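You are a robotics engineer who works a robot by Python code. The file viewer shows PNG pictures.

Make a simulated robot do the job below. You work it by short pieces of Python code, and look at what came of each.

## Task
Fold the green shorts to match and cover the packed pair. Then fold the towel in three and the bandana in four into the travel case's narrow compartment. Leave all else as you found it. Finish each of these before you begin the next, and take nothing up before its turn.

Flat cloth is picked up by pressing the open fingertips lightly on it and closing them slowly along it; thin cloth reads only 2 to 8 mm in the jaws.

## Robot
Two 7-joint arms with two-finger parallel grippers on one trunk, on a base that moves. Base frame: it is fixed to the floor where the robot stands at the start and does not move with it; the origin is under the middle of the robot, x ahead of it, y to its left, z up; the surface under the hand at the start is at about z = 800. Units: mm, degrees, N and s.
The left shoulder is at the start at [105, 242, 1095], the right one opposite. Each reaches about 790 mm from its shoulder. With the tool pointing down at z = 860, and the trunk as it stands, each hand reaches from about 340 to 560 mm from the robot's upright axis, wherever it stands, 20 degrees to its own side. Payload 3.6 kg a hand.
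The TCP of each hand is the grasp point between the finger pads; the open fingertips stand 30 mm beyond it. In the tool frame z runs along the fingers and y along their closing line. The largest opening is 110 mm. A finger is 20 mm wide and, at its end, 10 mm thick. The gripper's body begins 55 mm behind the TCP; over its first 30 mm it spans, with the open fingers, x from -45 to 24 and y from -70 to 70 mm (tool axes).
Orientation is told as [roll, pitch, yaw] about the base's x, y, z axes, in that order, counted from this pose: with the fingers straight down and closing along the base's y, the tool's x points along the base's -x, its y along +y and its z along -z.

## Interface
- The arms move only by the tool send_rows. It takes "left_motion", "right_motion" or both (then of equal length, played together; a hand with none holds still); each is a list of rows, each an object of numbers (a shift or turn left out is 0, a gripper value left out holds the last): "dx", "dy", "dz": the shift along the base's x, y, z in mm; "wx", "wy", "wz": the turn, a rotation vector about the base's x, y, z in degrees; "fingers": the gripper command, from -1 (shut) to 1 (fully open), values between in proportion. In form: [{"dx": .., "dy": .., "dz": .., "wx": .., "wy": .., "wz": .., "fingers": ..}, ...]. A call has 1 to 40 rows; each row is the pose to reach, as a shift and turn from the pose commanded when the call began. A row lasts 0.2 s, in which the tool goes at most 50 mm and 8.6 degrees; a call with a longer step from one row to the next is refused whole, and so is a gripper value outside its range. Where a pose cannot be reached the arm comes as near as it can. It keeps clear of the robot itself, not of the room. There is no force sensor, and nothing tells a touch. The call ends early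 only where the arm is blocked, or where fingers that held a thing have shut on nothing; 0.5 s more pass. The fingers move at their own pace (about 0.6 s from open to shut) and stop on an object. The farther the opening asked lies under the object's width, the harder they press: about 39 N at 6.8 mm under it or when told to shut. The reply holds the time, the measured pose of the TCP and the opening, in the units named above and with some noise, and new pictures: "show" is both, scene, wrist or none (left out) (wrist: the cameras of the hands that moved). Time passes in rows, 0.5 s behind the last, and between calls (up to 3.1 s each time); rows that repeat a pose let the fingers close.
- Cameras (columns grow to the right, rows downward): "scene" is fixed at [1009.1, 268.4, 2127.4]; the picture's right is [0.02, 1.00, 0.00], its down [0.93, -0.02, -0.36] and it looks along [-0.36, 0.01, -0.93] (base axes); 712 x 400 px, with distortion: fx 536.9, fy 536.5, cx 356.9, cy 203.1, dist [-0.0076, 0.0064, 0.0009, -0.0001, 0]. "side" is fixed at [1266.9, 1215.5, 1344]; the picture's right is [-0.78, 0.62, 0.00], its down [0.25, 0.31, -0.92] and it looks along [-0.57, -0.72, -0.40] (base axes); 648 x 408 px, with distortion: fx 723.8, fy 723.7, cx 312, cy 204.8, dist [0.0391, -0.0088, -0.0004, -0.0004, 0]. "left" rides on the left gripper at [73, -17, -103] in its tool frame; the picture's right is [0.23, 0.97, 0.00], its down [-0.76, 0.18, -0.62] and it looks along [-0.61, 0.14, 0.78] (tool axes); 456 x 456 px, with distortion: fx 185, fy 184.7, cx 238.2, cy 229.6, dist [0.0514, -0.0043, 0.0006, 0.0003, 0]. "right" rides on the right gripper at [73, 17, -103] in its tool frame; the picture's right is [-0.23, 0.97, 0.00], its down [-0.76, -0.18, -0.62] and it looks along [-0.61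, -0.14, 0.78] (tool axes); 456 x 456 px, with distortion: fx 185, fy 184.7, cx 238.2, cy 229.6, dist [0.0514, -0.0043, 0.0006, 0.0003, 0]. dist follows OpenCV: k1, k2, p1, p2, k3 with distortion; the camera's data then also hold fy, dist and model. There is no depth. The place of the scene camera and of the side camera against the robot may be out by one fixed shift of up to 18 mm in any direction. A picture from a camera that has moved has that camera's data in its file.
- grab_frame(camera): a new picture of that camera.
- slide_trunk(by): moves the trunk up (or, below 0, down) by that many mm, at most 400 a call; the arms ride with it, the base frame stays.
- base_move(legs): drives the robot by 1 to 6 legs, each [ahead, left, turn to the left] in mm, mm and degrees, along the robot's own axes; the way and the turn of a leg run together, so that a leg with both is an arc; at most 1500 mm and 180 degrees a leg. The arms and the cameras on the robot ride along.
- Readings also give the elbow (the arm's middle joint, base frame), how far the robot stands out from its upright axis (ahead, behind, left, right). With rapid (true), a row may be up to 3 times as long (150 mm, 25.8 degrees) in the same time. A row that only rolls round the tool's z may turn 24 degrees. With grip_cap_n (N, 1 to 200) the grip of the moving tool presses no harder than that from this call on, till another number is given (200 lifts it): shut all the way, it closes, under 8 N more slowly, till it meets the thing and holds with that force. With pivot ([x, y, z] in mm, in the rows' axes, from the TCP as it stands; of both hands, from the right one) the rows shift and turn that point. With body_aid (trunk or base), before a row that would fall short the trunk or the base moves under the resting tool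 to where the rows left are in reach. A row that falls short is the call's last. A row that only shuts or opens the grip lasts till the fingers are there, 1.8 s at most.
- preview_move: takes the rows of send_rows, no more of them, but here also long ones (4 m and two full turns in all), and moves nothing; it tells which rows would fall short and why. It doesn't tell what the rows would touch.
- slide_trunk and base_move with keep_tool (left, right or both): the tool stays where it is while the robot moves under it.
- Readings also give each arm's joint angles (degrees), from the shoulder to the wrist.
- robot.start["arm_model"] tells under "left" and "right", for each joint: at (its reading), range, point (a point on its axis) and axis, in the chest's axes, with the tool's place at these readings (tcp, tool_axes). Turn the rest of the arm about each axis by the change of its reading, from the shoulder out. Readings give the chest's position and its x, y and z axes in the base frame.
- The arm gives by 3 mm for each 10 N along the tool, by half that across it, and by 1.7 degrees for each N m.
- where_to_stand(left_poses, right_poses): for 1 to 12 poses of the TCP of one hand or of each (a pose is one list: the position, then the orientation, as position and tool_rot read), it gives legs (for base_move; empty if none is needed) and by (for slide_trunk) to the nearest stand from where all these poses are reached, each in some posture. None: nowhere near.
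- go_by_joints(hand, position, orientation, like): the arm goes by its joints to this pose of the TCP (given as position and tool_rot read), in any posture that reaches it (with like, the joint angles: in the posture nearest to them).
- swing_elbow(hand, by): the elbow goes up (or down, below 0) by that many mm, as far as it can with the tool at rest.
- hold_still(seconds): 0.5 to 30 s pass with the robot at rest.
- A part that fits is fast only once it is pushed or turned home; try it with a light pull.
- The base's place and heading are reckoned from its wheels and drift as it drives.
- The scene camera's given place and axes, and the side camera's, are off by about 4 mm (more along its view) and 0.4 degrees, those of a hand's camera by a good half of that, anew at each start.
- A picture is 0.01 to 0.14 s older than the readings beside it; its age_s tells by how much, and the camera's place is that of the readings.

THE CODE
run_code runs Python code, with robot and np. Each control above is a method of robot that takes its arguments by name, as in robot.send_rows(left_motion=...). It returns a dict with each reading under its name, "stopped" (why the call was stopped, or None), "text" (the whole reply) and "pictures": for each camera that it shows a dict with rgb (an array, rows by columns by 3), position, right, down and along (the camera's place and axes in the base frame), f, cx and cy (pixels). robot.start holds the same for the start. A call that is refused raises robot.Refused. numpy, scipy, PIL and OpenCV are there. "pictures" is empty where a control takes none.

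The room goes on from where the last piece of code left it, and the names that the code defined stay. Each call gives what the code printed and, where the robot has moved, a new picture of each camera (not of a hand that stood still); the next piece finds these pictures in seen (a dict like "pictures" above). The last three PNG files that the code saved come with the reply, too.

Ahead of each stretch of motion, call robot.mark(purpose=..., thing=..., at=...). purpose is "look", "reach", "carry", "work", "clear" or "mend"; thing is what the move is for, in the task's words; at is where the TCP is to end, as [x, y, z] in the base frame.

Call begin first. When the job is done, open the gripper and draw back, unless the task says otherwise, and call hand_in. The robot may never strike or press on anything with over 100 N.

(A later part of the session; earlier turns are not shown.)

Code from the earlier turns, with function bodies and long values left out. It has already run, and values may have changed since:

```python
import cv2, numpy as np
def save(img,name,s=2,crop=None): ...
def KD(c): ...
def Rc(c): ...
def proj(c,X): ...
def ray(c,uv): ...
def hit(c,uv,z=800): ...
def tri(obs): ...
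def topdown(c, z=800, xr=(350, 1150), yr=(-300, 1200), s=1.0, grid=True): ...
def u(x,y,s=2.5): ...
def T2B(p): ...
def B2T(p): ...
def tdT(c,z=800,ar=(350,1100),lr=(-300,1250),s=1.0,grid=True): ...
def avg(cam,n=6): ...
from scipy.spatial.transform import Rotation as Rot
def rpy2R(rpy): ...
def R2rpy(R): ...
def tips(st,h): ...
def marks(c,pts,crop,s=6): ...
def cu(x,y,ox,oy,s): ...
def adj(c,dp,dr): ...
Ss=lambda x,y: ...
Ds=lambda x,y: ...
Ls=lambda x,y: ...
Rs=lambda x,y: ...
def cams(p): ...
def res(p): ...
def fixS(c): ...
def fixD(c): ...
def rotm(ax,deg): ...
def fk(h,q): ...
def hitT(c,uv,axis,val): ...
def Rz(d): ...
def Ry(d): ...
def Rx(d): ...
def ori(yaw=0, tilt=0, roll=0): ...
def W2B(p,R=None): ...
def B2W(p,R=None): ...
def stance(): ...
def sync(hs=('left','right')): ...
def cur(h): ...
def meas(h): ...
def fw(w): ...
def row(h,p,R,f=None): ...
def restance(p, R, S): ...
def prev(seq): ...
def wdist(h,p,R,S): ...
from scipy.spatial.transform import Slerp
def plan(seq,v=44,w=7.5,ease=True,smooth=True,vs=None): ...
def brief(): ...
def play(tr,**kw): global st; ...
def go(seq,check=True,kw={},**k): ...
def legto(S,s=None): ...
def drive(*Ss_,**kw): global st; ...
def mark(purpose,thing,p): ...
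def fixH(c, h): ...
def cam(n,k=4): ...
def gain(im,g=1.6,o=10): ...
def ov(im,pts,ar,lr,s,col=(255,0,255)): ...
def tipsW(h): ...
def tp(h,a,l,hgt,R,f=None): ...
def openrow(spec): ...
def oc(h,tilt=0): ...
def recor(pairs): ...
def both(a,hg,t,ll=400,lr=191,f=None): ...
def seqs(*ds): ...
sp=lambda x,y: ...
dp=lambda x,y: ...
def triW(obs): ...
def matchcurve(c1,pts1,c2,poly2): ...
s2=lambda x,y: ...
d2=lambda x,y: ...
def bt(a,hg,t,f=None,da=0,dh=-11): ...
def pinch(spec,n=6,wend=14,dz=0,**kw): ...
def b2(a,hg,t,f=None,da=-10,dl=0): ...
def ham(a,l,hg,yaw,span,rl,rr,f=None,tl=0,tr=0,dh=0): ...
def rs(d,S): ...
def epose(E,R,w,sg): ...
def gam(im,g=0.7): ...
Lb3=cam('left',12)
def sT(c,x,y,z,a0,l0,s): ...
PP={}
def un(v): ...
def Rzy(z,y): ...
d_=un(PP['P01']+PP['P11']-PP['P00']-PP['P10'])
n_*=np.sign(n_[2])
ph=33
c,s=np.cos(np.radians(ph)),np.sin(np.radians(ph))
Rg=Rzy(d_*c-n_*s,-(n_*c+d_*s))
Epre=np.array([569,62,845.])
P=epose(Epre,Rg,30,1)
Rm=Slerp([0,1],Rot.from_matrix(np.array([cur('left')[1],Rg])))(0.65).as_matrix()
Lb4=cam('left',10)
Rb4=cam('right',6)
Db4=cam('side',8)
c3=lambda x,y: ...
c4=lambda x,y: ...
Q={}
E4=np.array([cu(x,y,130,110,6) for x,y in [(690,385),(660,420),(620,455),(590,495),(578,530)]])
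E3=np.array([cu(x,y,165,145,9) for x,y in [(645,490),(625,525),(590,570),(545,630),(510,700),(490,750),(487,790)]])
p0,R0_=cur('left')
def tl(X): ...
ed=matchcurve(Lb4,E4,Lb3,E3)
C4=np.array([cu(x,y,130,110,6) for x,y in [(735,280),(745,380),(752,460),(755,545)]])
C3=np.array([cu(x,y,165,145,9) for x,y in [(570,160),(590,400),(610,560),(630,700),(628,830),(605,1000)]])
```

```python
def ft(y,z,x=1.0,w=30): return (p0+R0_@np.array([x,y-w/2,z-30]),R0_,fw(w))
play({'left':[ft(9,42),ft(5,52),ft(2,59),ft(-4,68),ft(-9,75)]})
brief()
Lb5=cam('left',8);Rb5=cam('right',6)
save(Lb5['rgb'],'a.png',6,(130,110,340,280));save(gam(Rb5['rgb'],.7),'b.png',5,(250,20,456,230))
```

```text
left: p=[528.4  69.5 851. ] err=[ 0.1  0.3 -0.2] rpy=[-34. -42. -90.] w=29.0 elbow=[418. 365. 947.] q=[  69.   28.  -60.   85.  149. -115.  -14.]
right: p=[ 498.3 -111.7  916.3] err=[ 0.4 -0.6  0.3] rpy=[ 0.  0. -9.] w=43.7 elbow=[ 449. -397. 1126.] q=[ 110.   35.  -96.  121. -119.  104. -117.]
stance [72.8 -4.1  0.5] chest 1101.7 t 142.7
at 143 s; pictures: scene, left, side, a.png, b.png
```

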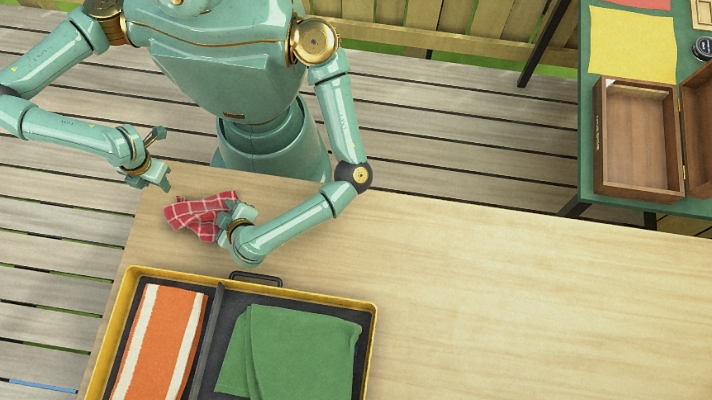

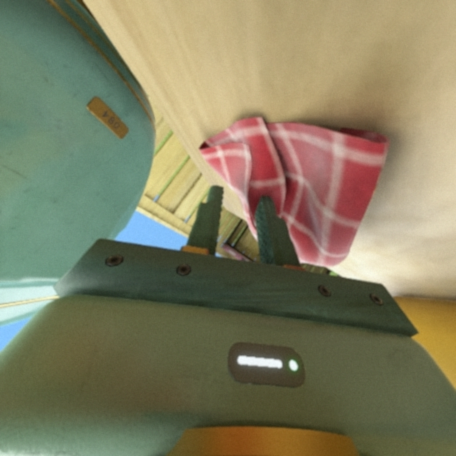

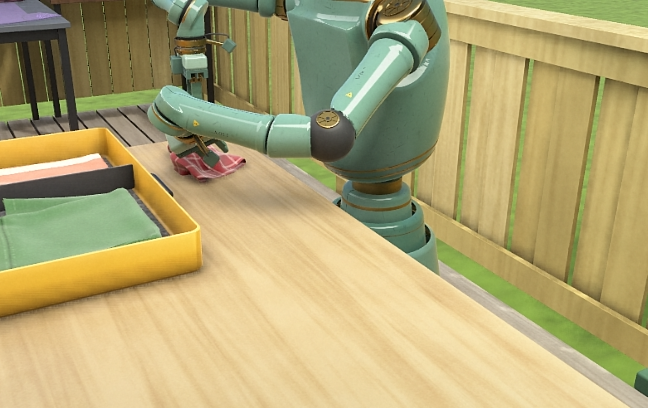

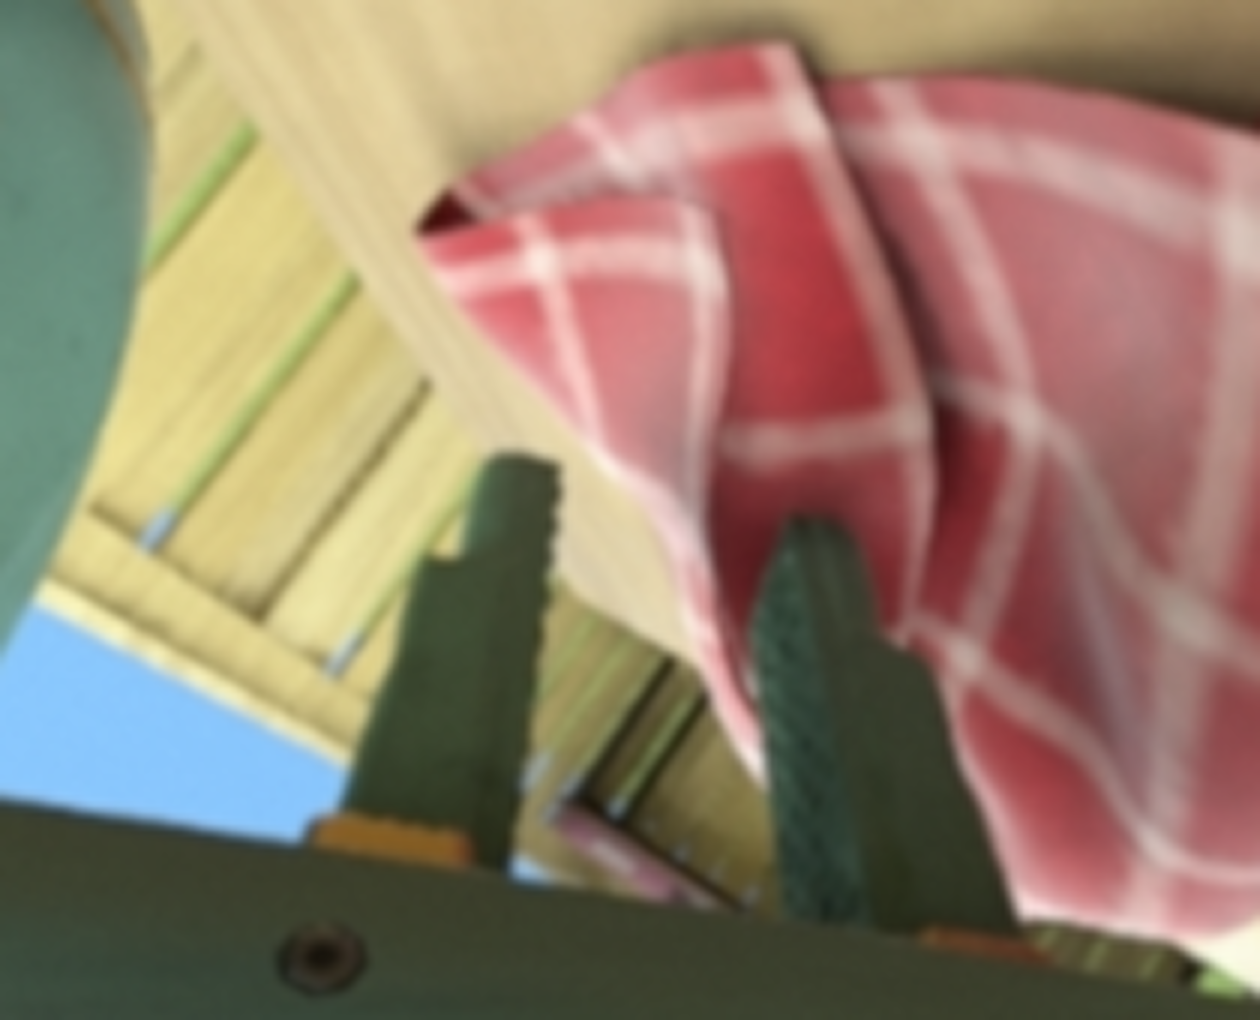

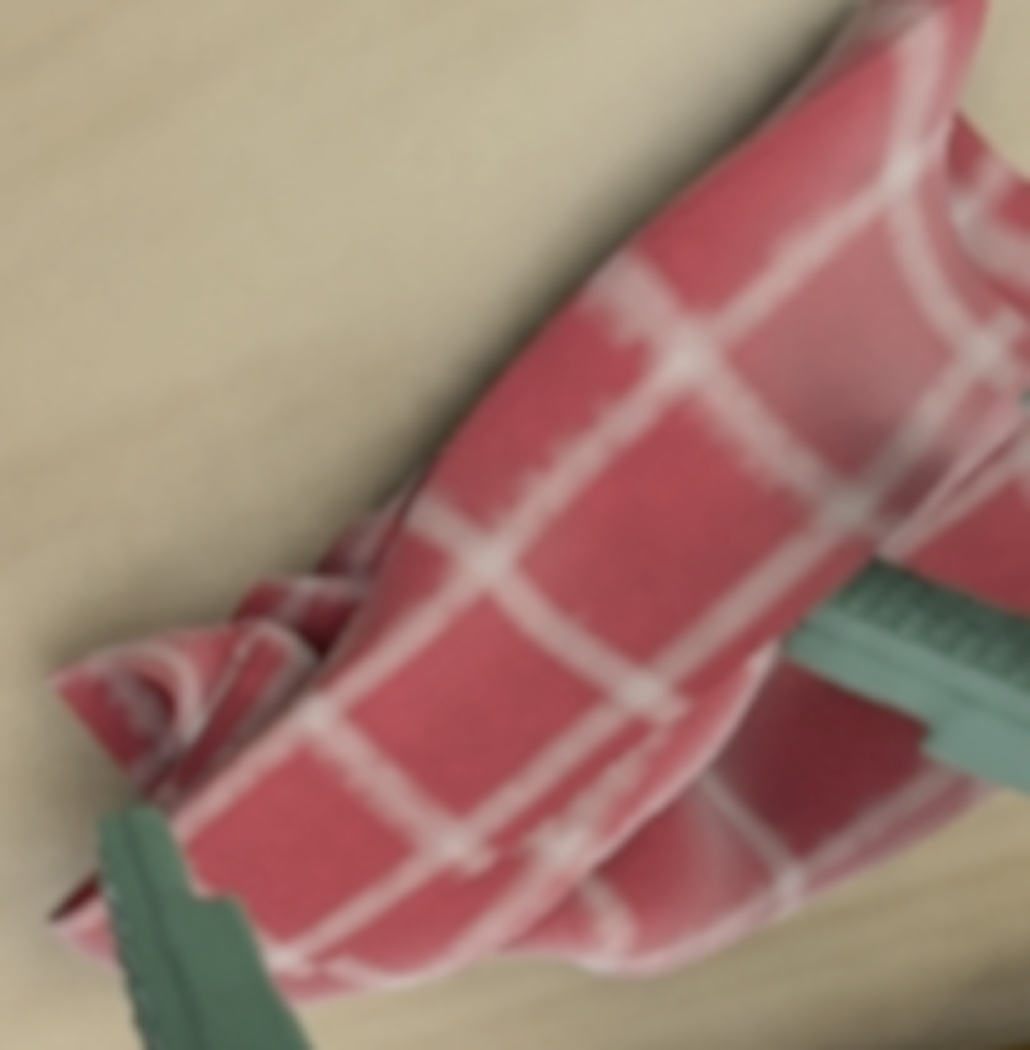

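```python
p0,R0_=cur('left')
c5=lambda x,y:(Lb5,cu(x,y,130,110,6));r5=lambda x,y:(Rb5,cu(x,y,250,20,5))
Q={}
for k,o in {'P00':[c5(705,262),r5(990,355)],'P01':[c5(540,258),r5(900,175)],'P11':[c5(600,455),r5(690,360)],'P10':[c5(688,530),r5(845,515)],'tipA':[c5(718,205),r5(1025,335)],'in1':[c5(630,165),r5(960,210)]}.items():
    X,e=triW(o);Q[k]=X;print(k,X,np.round(e,1),tl(X))
w=29
fp=np.array([p0+R0_@np.array([x,y,30]) for x in(-10,10) for y in (w/2,w/2+10,-w/2,-w/2-10)])
save(gam(marks(Rb5,T2B(fp),(330,20,456,200),7),.7),'a.png',1)
save(marks(Lb5,T2B(fp),(170,110,320,270),7),'b.png',1)
Db5=cam('side',8);save(marks(Db5,T2B(fp),(160,125,260,190),11),'c.png',1)
```

```text
P00 [509.1  80.3 808.2] [0.2 0.2] [37.  -2.3 31.2]
P01 [476.5  62.1 806.9] [0.2 0.2] [ 24.2 -21.8  60.3]
P11 [485.5  29.9 817. ] [0.9 0.9] [-6.5 -6.4 66.8]
P10 [515.9  50.  828.1] [2.1 2.1] [ 1.2  6.6 31.8]
tipA [509.7  86.9 805.3] [0.6 0.6] [43.8 -3.1 29. ]
in1 [488.7  77.1 798.3] [1.7 1.7] [ 41.1 -13.8  50.5]
at 143 s; pictures: a.png, b.png, c.png
```

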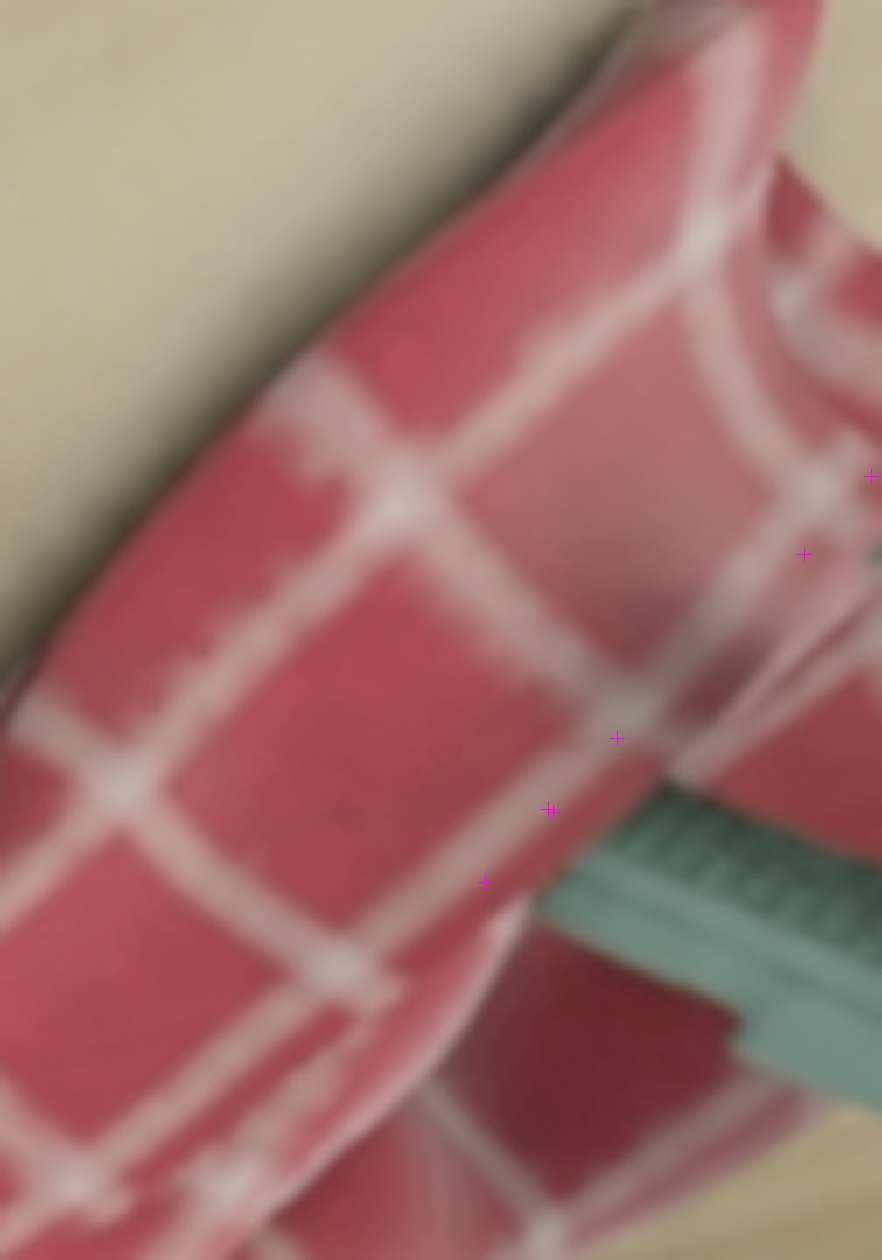

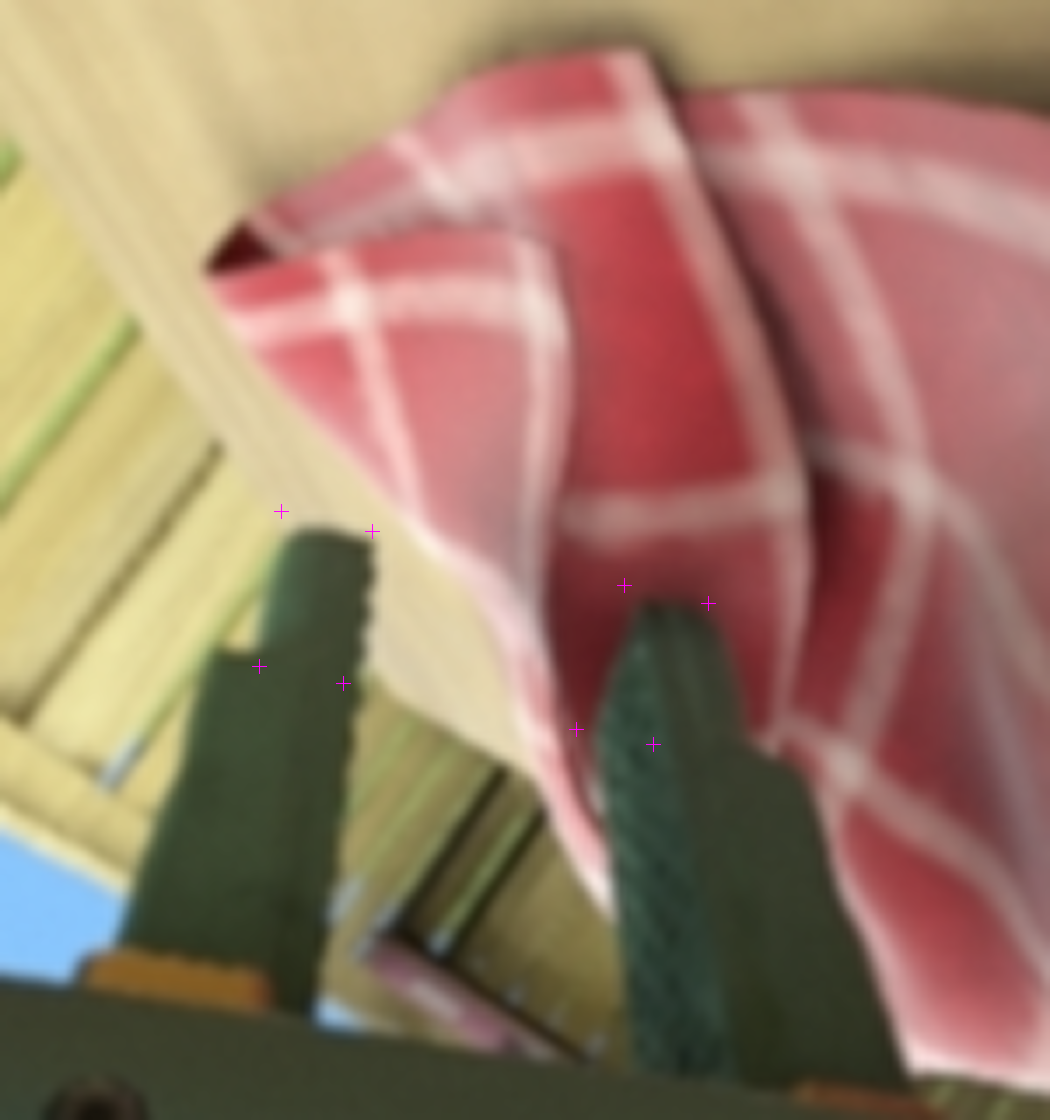

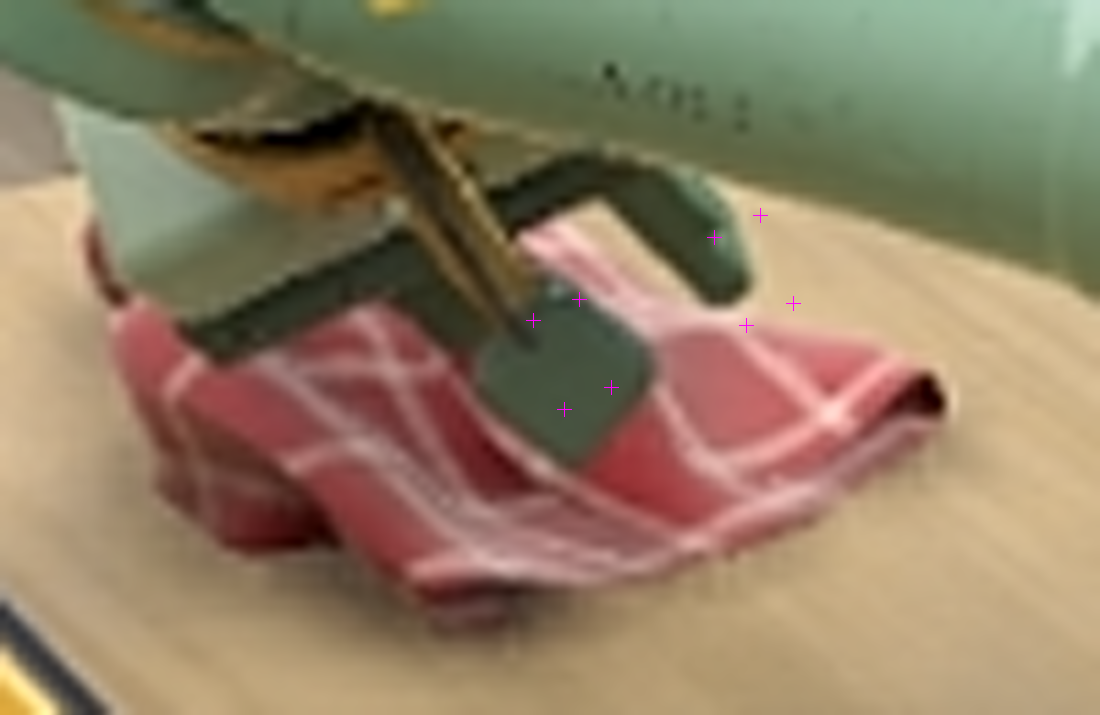

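```python
def ft2(x,y,z,w=30): return (p0+R0_@np.array([x,y,z]),R0_,fw(w))
play({'left':[ft2(1,-8,3),ft2(4,-17,9)]})
brief()
Lb6=cam('left',8);Rb6=cam('right',6)
save(Lb6['rgb'],'a.png',7,(170,110,320,270));save(gam(Rb6['rgb'],.7),'b.png',6,(310,0,456,200))
```

```text
left: p=[509.3  73.5 850.2] err=[ 0.1 -0.1  0.1] rpy=[-34. -42. -90.] w=29.0 elbow=[408. 379. 942.] q=[  67.   31.  -60.   90.  148. -113.  -13.]
right: p=[ 498.1 -111.6  916.4] err=[ 0.3 -0.5  0.4] rpy=[ 0.  0. -9.] w=43.7 elbow=[ 449. -397. 1126.] q=[ 110.   35.  -96.  121. -119.  104. -117.]
stance [72.8 -4.1  0.5] chest 1101.7 t 143.5
at 143 s; pictures: scene, left, side, a.png, b.png
```

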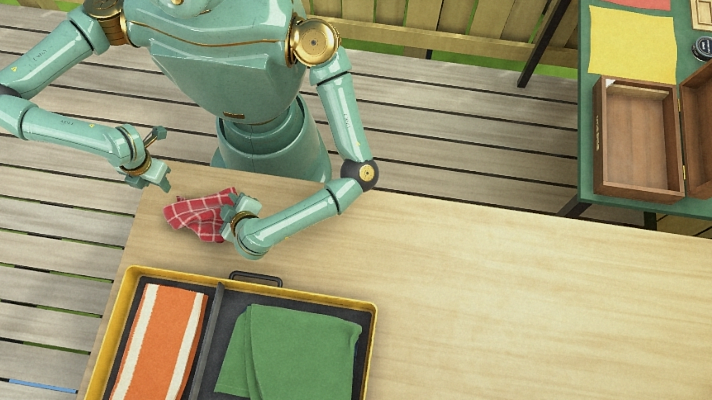

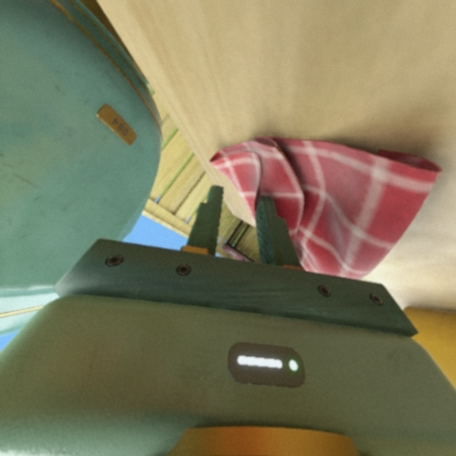

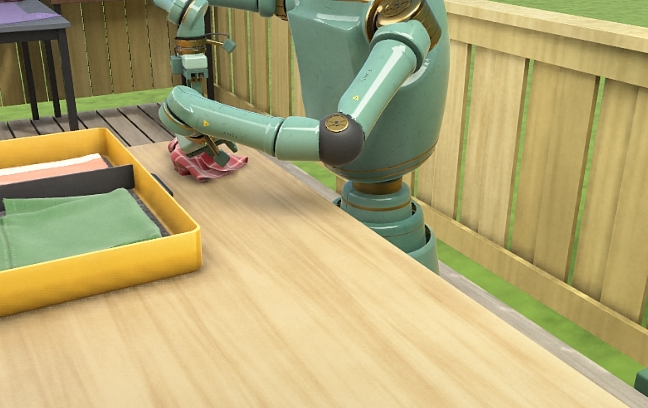

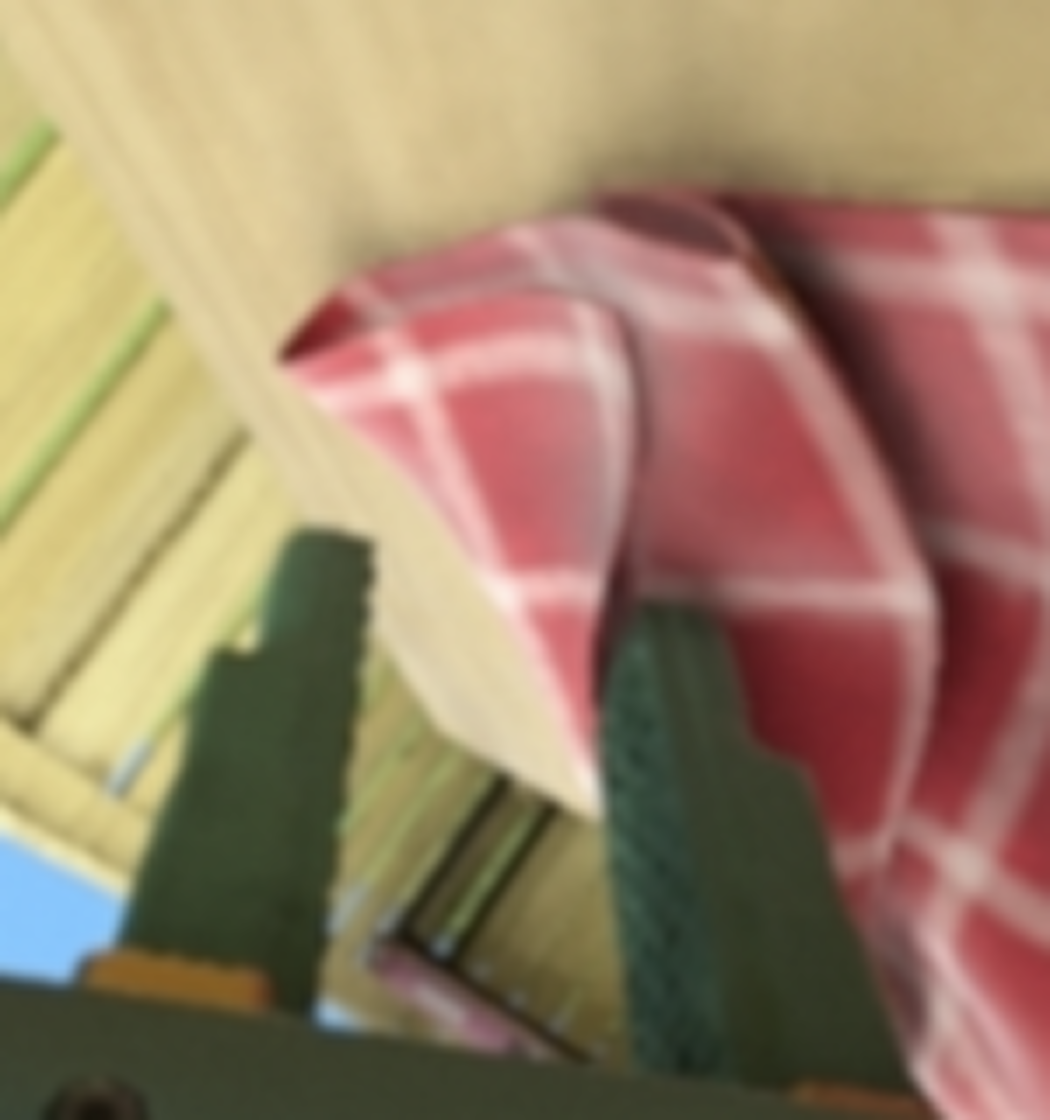

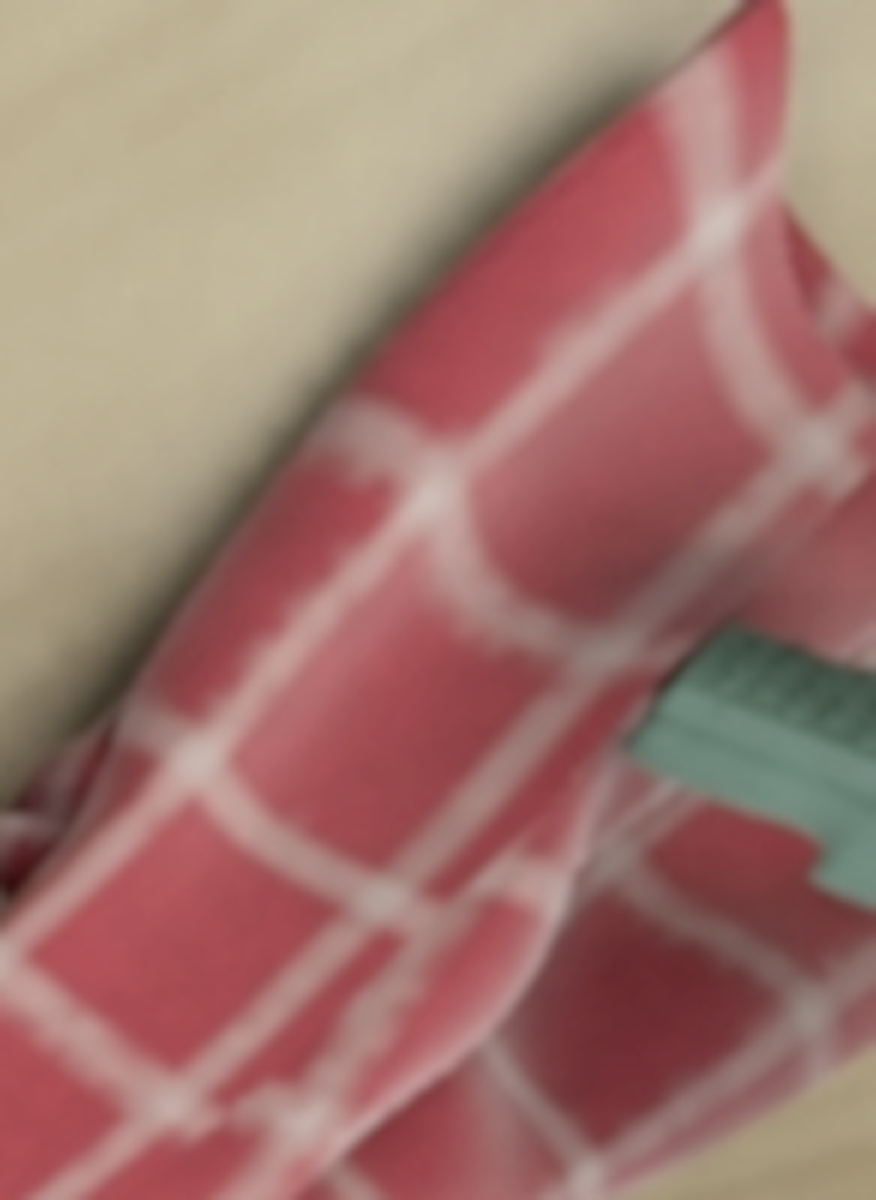

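```python
p0,R0_=cur('left');Db6=cam('side',8);Sb6=cam('scene',8)
c6=lambda x,y:(Lb6,cu(x,y,170,110,7));r6=lambda x,y:(Rb6,cu(x,y,310,0,6))
Q={}
for k,o in {'P00':[c6(595,350),r6(815,445)],'P01':[c6(405,380),r6(720,225)],'P11':[c6(505,590),r6(435,490)],'P10':[c6(598,588),r6(610,650)],'in1':[c6(550,265),r6(835,315)],'val':[c6(965,865),r6(625,860)]}.items():
    X,e=triW(o);Q[k]=X;print(k,X,np.round(e,1),tl(X))
print('tips',np.round(tipsW('left'),1), (p0+R0_@[0,14.5,30]).round(1))
save(gam(Db6['rgb']),'c.png',11,(160,125,260,190))
save(np.hstack([gam(tdT(Rb6,812,(420,640),(-140,140),3),.7),gam(tdT(Sb6,812,(420,640),(-140,140),3),.7)]),'a.png',1)
```

```text
P00 [495.1  78.1 805.6] [0.6 0.6] [33.   5.1 32.9]
P01 [465.   58.8 808.3] [0.4 0.4] [ 16.7 -13.7  58.7]
P11 [477.5  25.9 814.8] [0.2 0.2] [-12.    6.4  65.9]
P10 [502.9  49.7 818.3] [4.1 4.1] [ 3.4 17.  36.3]
in1 [483.7  79.9 799.8] [1.5 1.5] [38.2 -2.7 41.8]
val [545.2  52.4 824. ] [6.9 6.9] [ 1.8 48.6  7.6]
tips [[476.3  64.3 839.8]
 [508.6  49.5 823.7]] [504.4  51.6 825.5]
at 143 s; pictures: c.png, a.png
```

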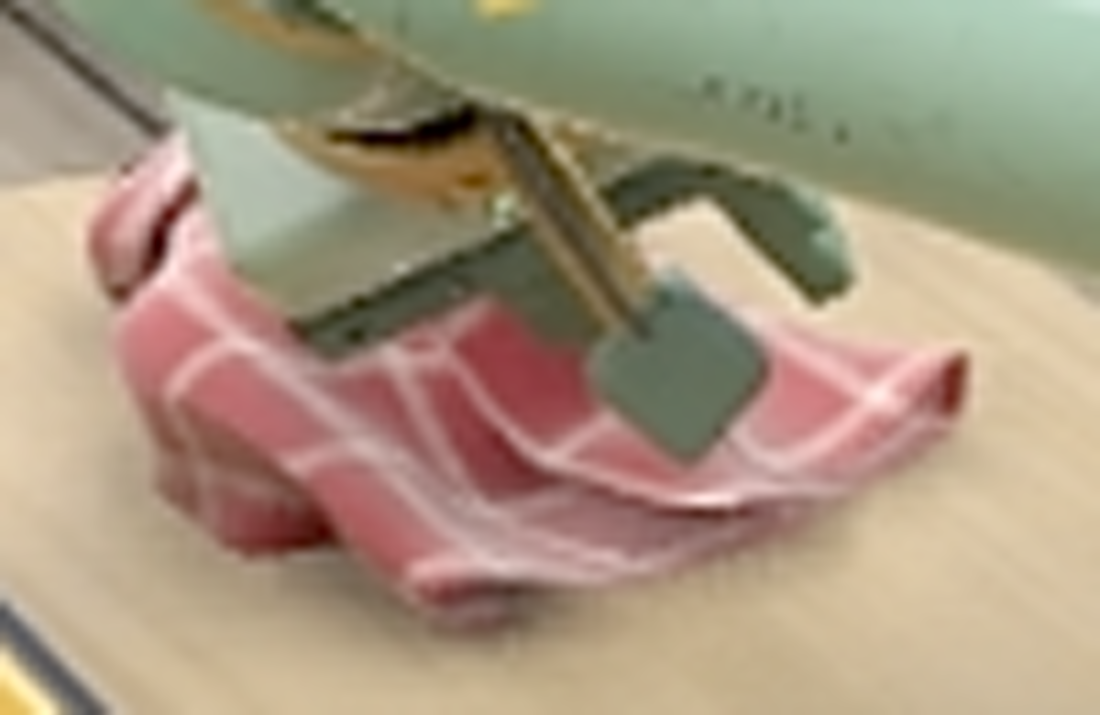

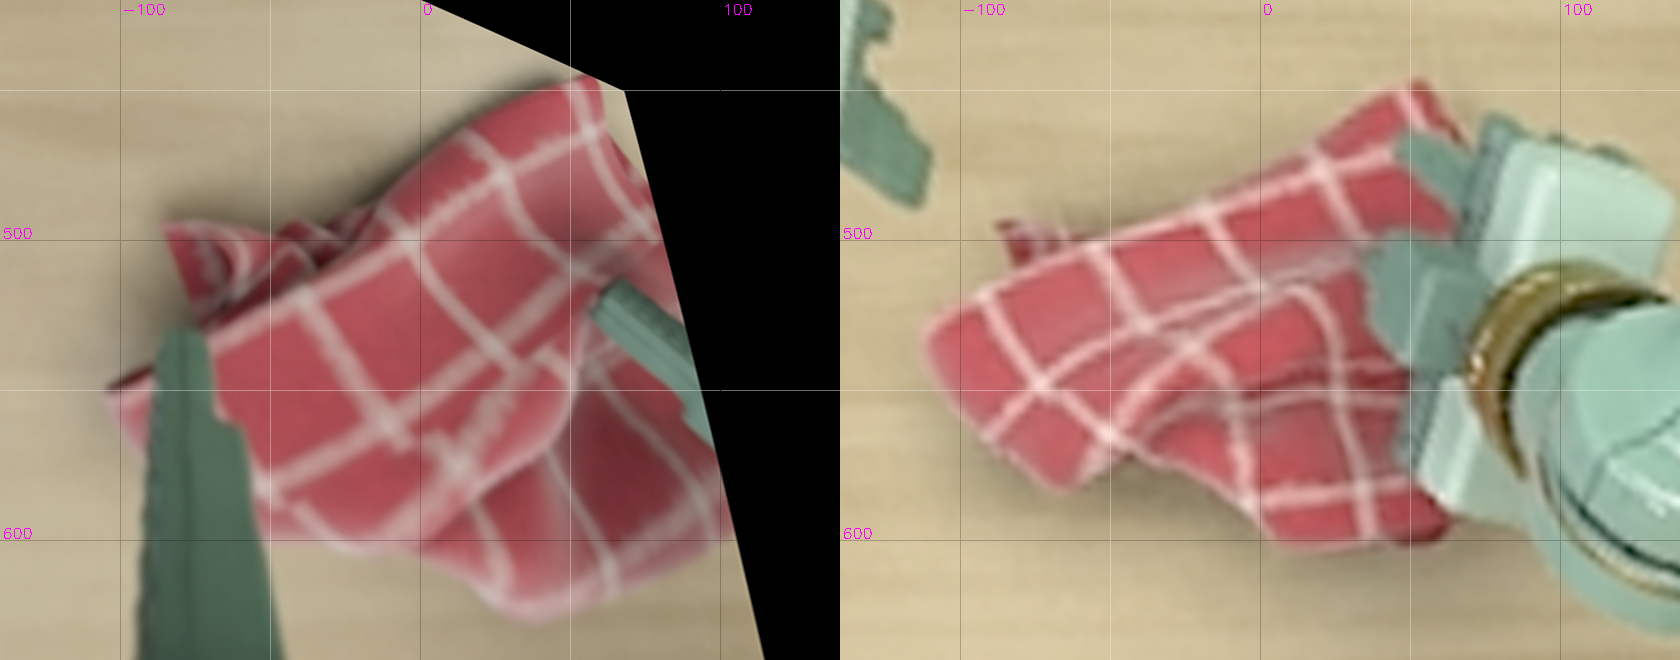

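```python
mark('mend','bandana',np.array([495,63,830.]))
Rg=ori(-58,8,10)
Rm=Slerp([0,1],Rot.from_matrix(np.array([R0_,Rg])))(0.3).as_matrix()
go({'left':[((p0+30*R0_[:,2]+np.array([8,8,14]))-30*Rm[:,2],Rm,fw(30)),tp('left',497,64,42,Rg,fw(32))]},v=30)
brief()
Lb7=cam('left',8);Rb7=cam('right',6);Db7=cam('side',8)
save(Lb7['rgb'],'a.png',7,(160,120,320,270));save(gam(Rb7['rgb'],.7),'b.png',6,(310,0,456,200));save(gam(Db7['rgb']),'c.png',11,(160,125,260,190))
```

```text
left: p=[490.5  64.3 866.3] err=[ 0.1 -0.5  0. ] rpy=[ 10.  -8. -58.] w=31.8 elbow=[ 456.  358. 1029.] q=[  90.   27.  -86.  126.  105. -118.   78.]
right: p=[ 498.2 -111.6  916.3] err=[ 0.4 -0.5  0.3] rpy=[ 0.  0. -9.] w=43.7 elbow=[ 450. -396. 1126.] q=[ 110.   35.  -96.  121. -119.  104. -117.]
stance [72.8 -4.1  0.5] chest 1101.6 t 146.0
at 146 s; pictures: scene, left, side, a.png, b.png, c.png
```

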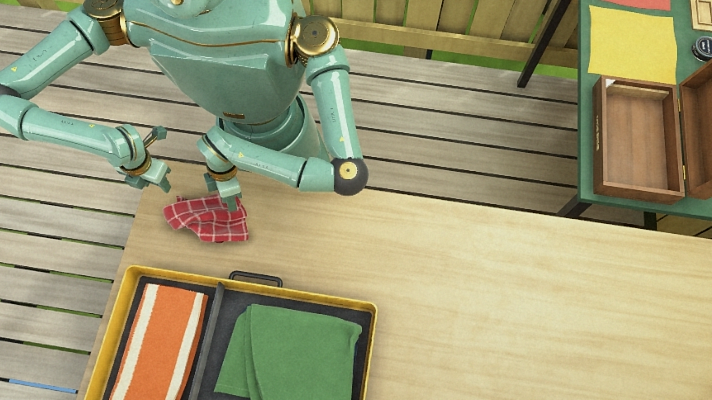

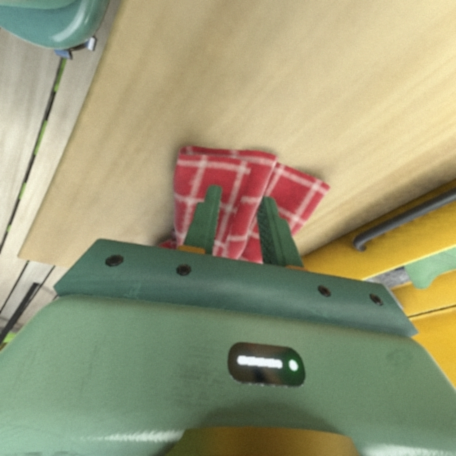

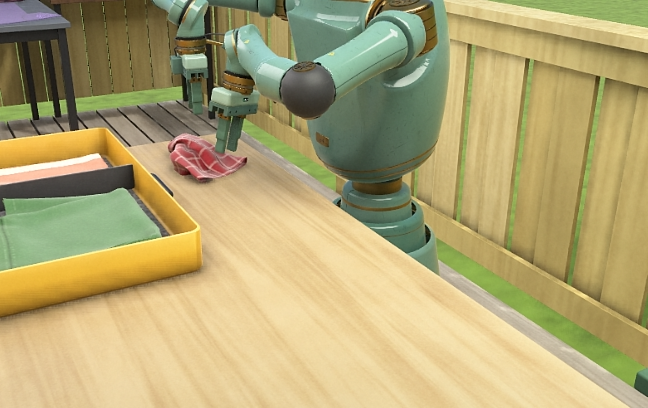

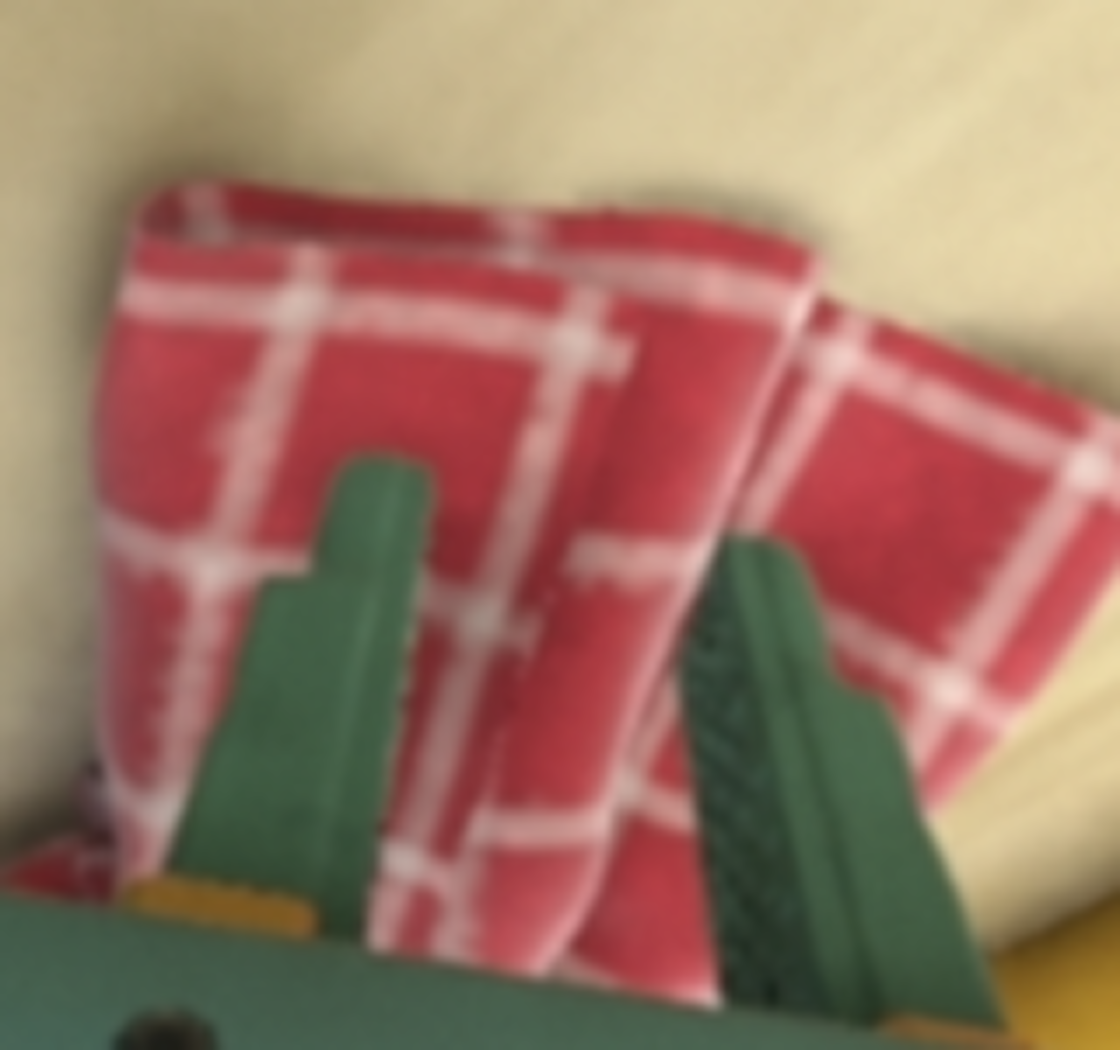

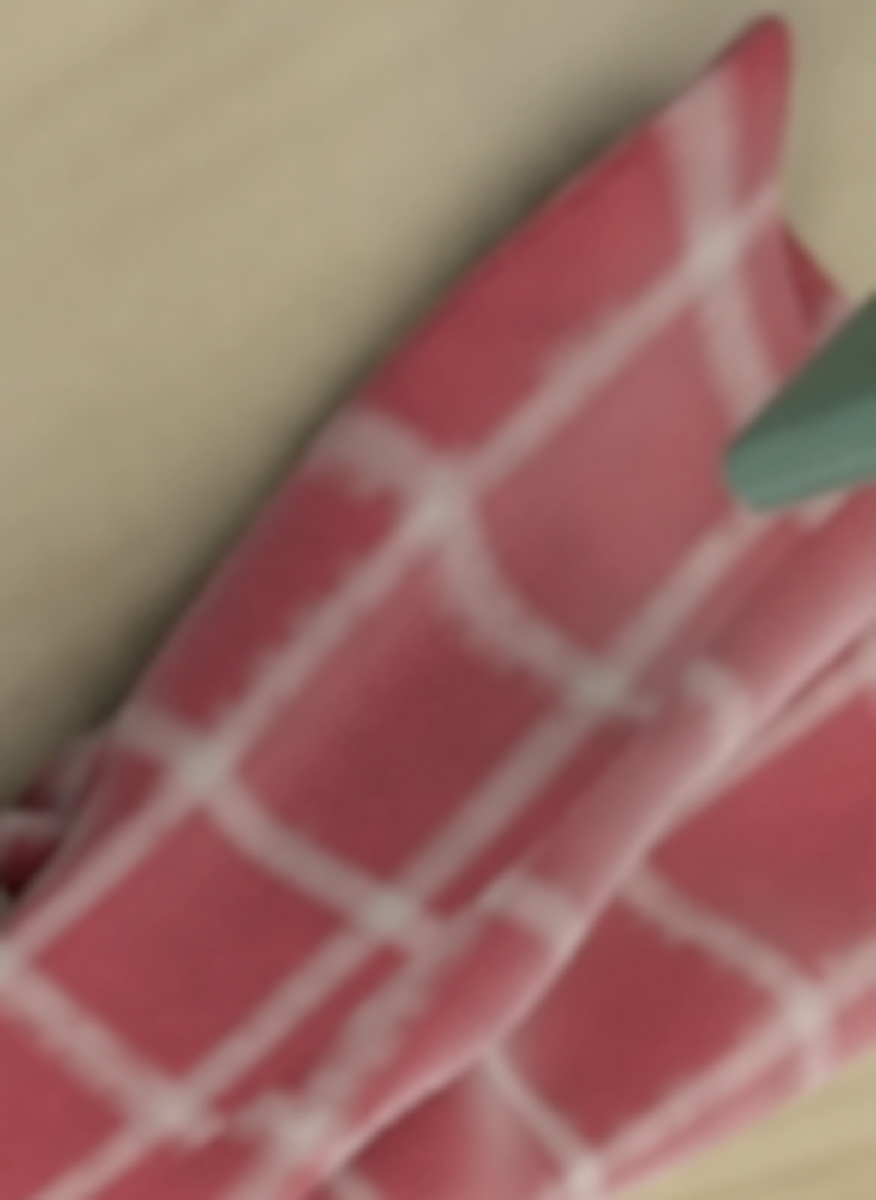

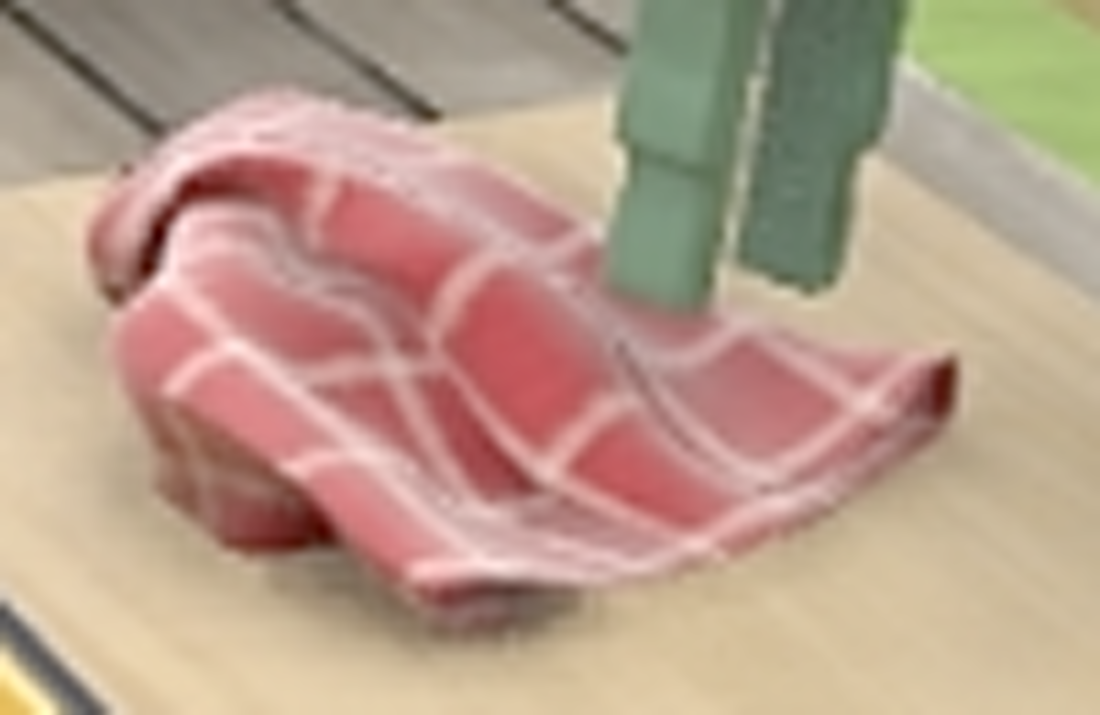

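```python
p0,R0_=cur('left')
c7=lambda x,y:(Lb7,cu(x,y,160,120,7));r7=lambda x,y:(Rb7,cu(x,y,310,0,6));d7=lambda x,y:(Db7,cu(x,y,160,125,11))
Q={}
for k,o in {'P00':[c7(575,345),d7(770,478)],'P00b':[c7(575,345),c6(595,350)],'P01':[c7(302,305),r7(715,250)],'P01d':[c7(302,305),d7(865,400)],'P01b':[c7(302,305),c6(405,380)],'P11':[c7(205,570),r7(440,500)],'P11d':[c7(205,570),d7(745,325)],'P11b':[c7(205,570),c6(505,590)],'P10':[c7(480,625),r7(600,690)],'P10d':[c7(480,625),d7(655,360)],'P20':[c7(400,862),r7(385,912)],
 'r1n':[c7(575,555),r7(690,680)],'r1c':[c7(660,558),r7(735,720)],'r1cd':[c7(660,558),d7(612,400)],'r0':[c7(800,305),d7(690,545)],'in1':[c7(520,250),c6(550,265)]}.items():
    X,e=triW(o);Q[k]=X;print(k,X,np.round(e,1),tl(X))
```

```text
P00 [498.9  74.2 803.1] [0.8 0.8] [12.3  1.3 63.2]
P00b [495.2  76.8 806.1] [1.5 1.5] [16.   0.1 59.4]
P01 [466.9  58.5 809. ] [0. 0.] [ 15.1 -32.6  50.8]
P01d [469.6  56.1 807.5] [2.5 2.5] [ 11.8 -31.9  52.9]
P01b [466.2  59.1 809. ] [0.7 0.7] [ 15.9 -32.8  50.7]
P11 [477.7  24.7 817.8] [0.4 0.4] [-20.2 -40.5  45.4]
P11d [480.6  20.5 814. ] [1.8 1.8] [-24.7 -41.   49.9]
P11b [477.6  23.7 814.9] [1. 1.] [-20.6 -41.6  48.3]
P10 [508.8  43.9 823.6] [0.9 0.9] [-21.2  -3.5  46.1]
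P10d [509.9  42.1 819.8] [0.5 0.5] [-22.8  -4.2  50.1]
P20 [522.8  10.7 837.3] [1.3 1.3] [-58.3  -7.6  36.7]
r1n [514.1  58.2 818.6] [1.4 1.4] [-11.3   7.8  51.8]
r1c [523.2  65.4 818.6] [1. 1.] [-10.   19.1  53.7]
r1cd [524.8  63.6 818.6] [2.6 2.6] [-12.4  19.5  54.1]
r0 [522.1  95.8 799.3] [3.2 3.2] [18.8 31.4 71.5]
in1 [485.   78.3 799.5] [0.6 0.6] [23.5 -8.6 63.6]
at 146 s; pictures: none, as the robot has not moved
```

```python
go({'left':[tp('left',494.5,63,20,Rg,fw(32)),tp('left',494.5,63,8,Rg,fw(32))]},v=14)
brief()
Lb8=cam('left',8);Rb8=cam('right',6);Db8=cam('side',8)
save(Lb8['rgb'],'a.png',8,(170,135,320,270));save(gam(Rb8['rgb'],.7),'b.png',6,(310,0,456,200));save(gam(Db8['rgb']),'c.png',11,(160,125,260,190))
```

```text
left: p=[488.6  63.7 833.5] err=[ 0.7 -0.1  1.2] rpy=[ 10.  -8. -58.] w=31.8 elbow=[ 449.  358. 1004.] q=[  84.   27.  -87.  125.   98. -116.   76.]
right: p=[ 498.1 -111.7  916.5] err=[ 0.2 -0.7  0.5] rpy=[ 0.  0. -9.] w=43.7 elbow=[ 449. -397. 1126.] q=[ 110.   35.  -96.  121. -119.  104. -117.]
stance [72.8 -4.1  0.5] chest 1101.8 t 147.2
at 147 s; pictures: scene, left, side, a.png, b.png, c.png
```

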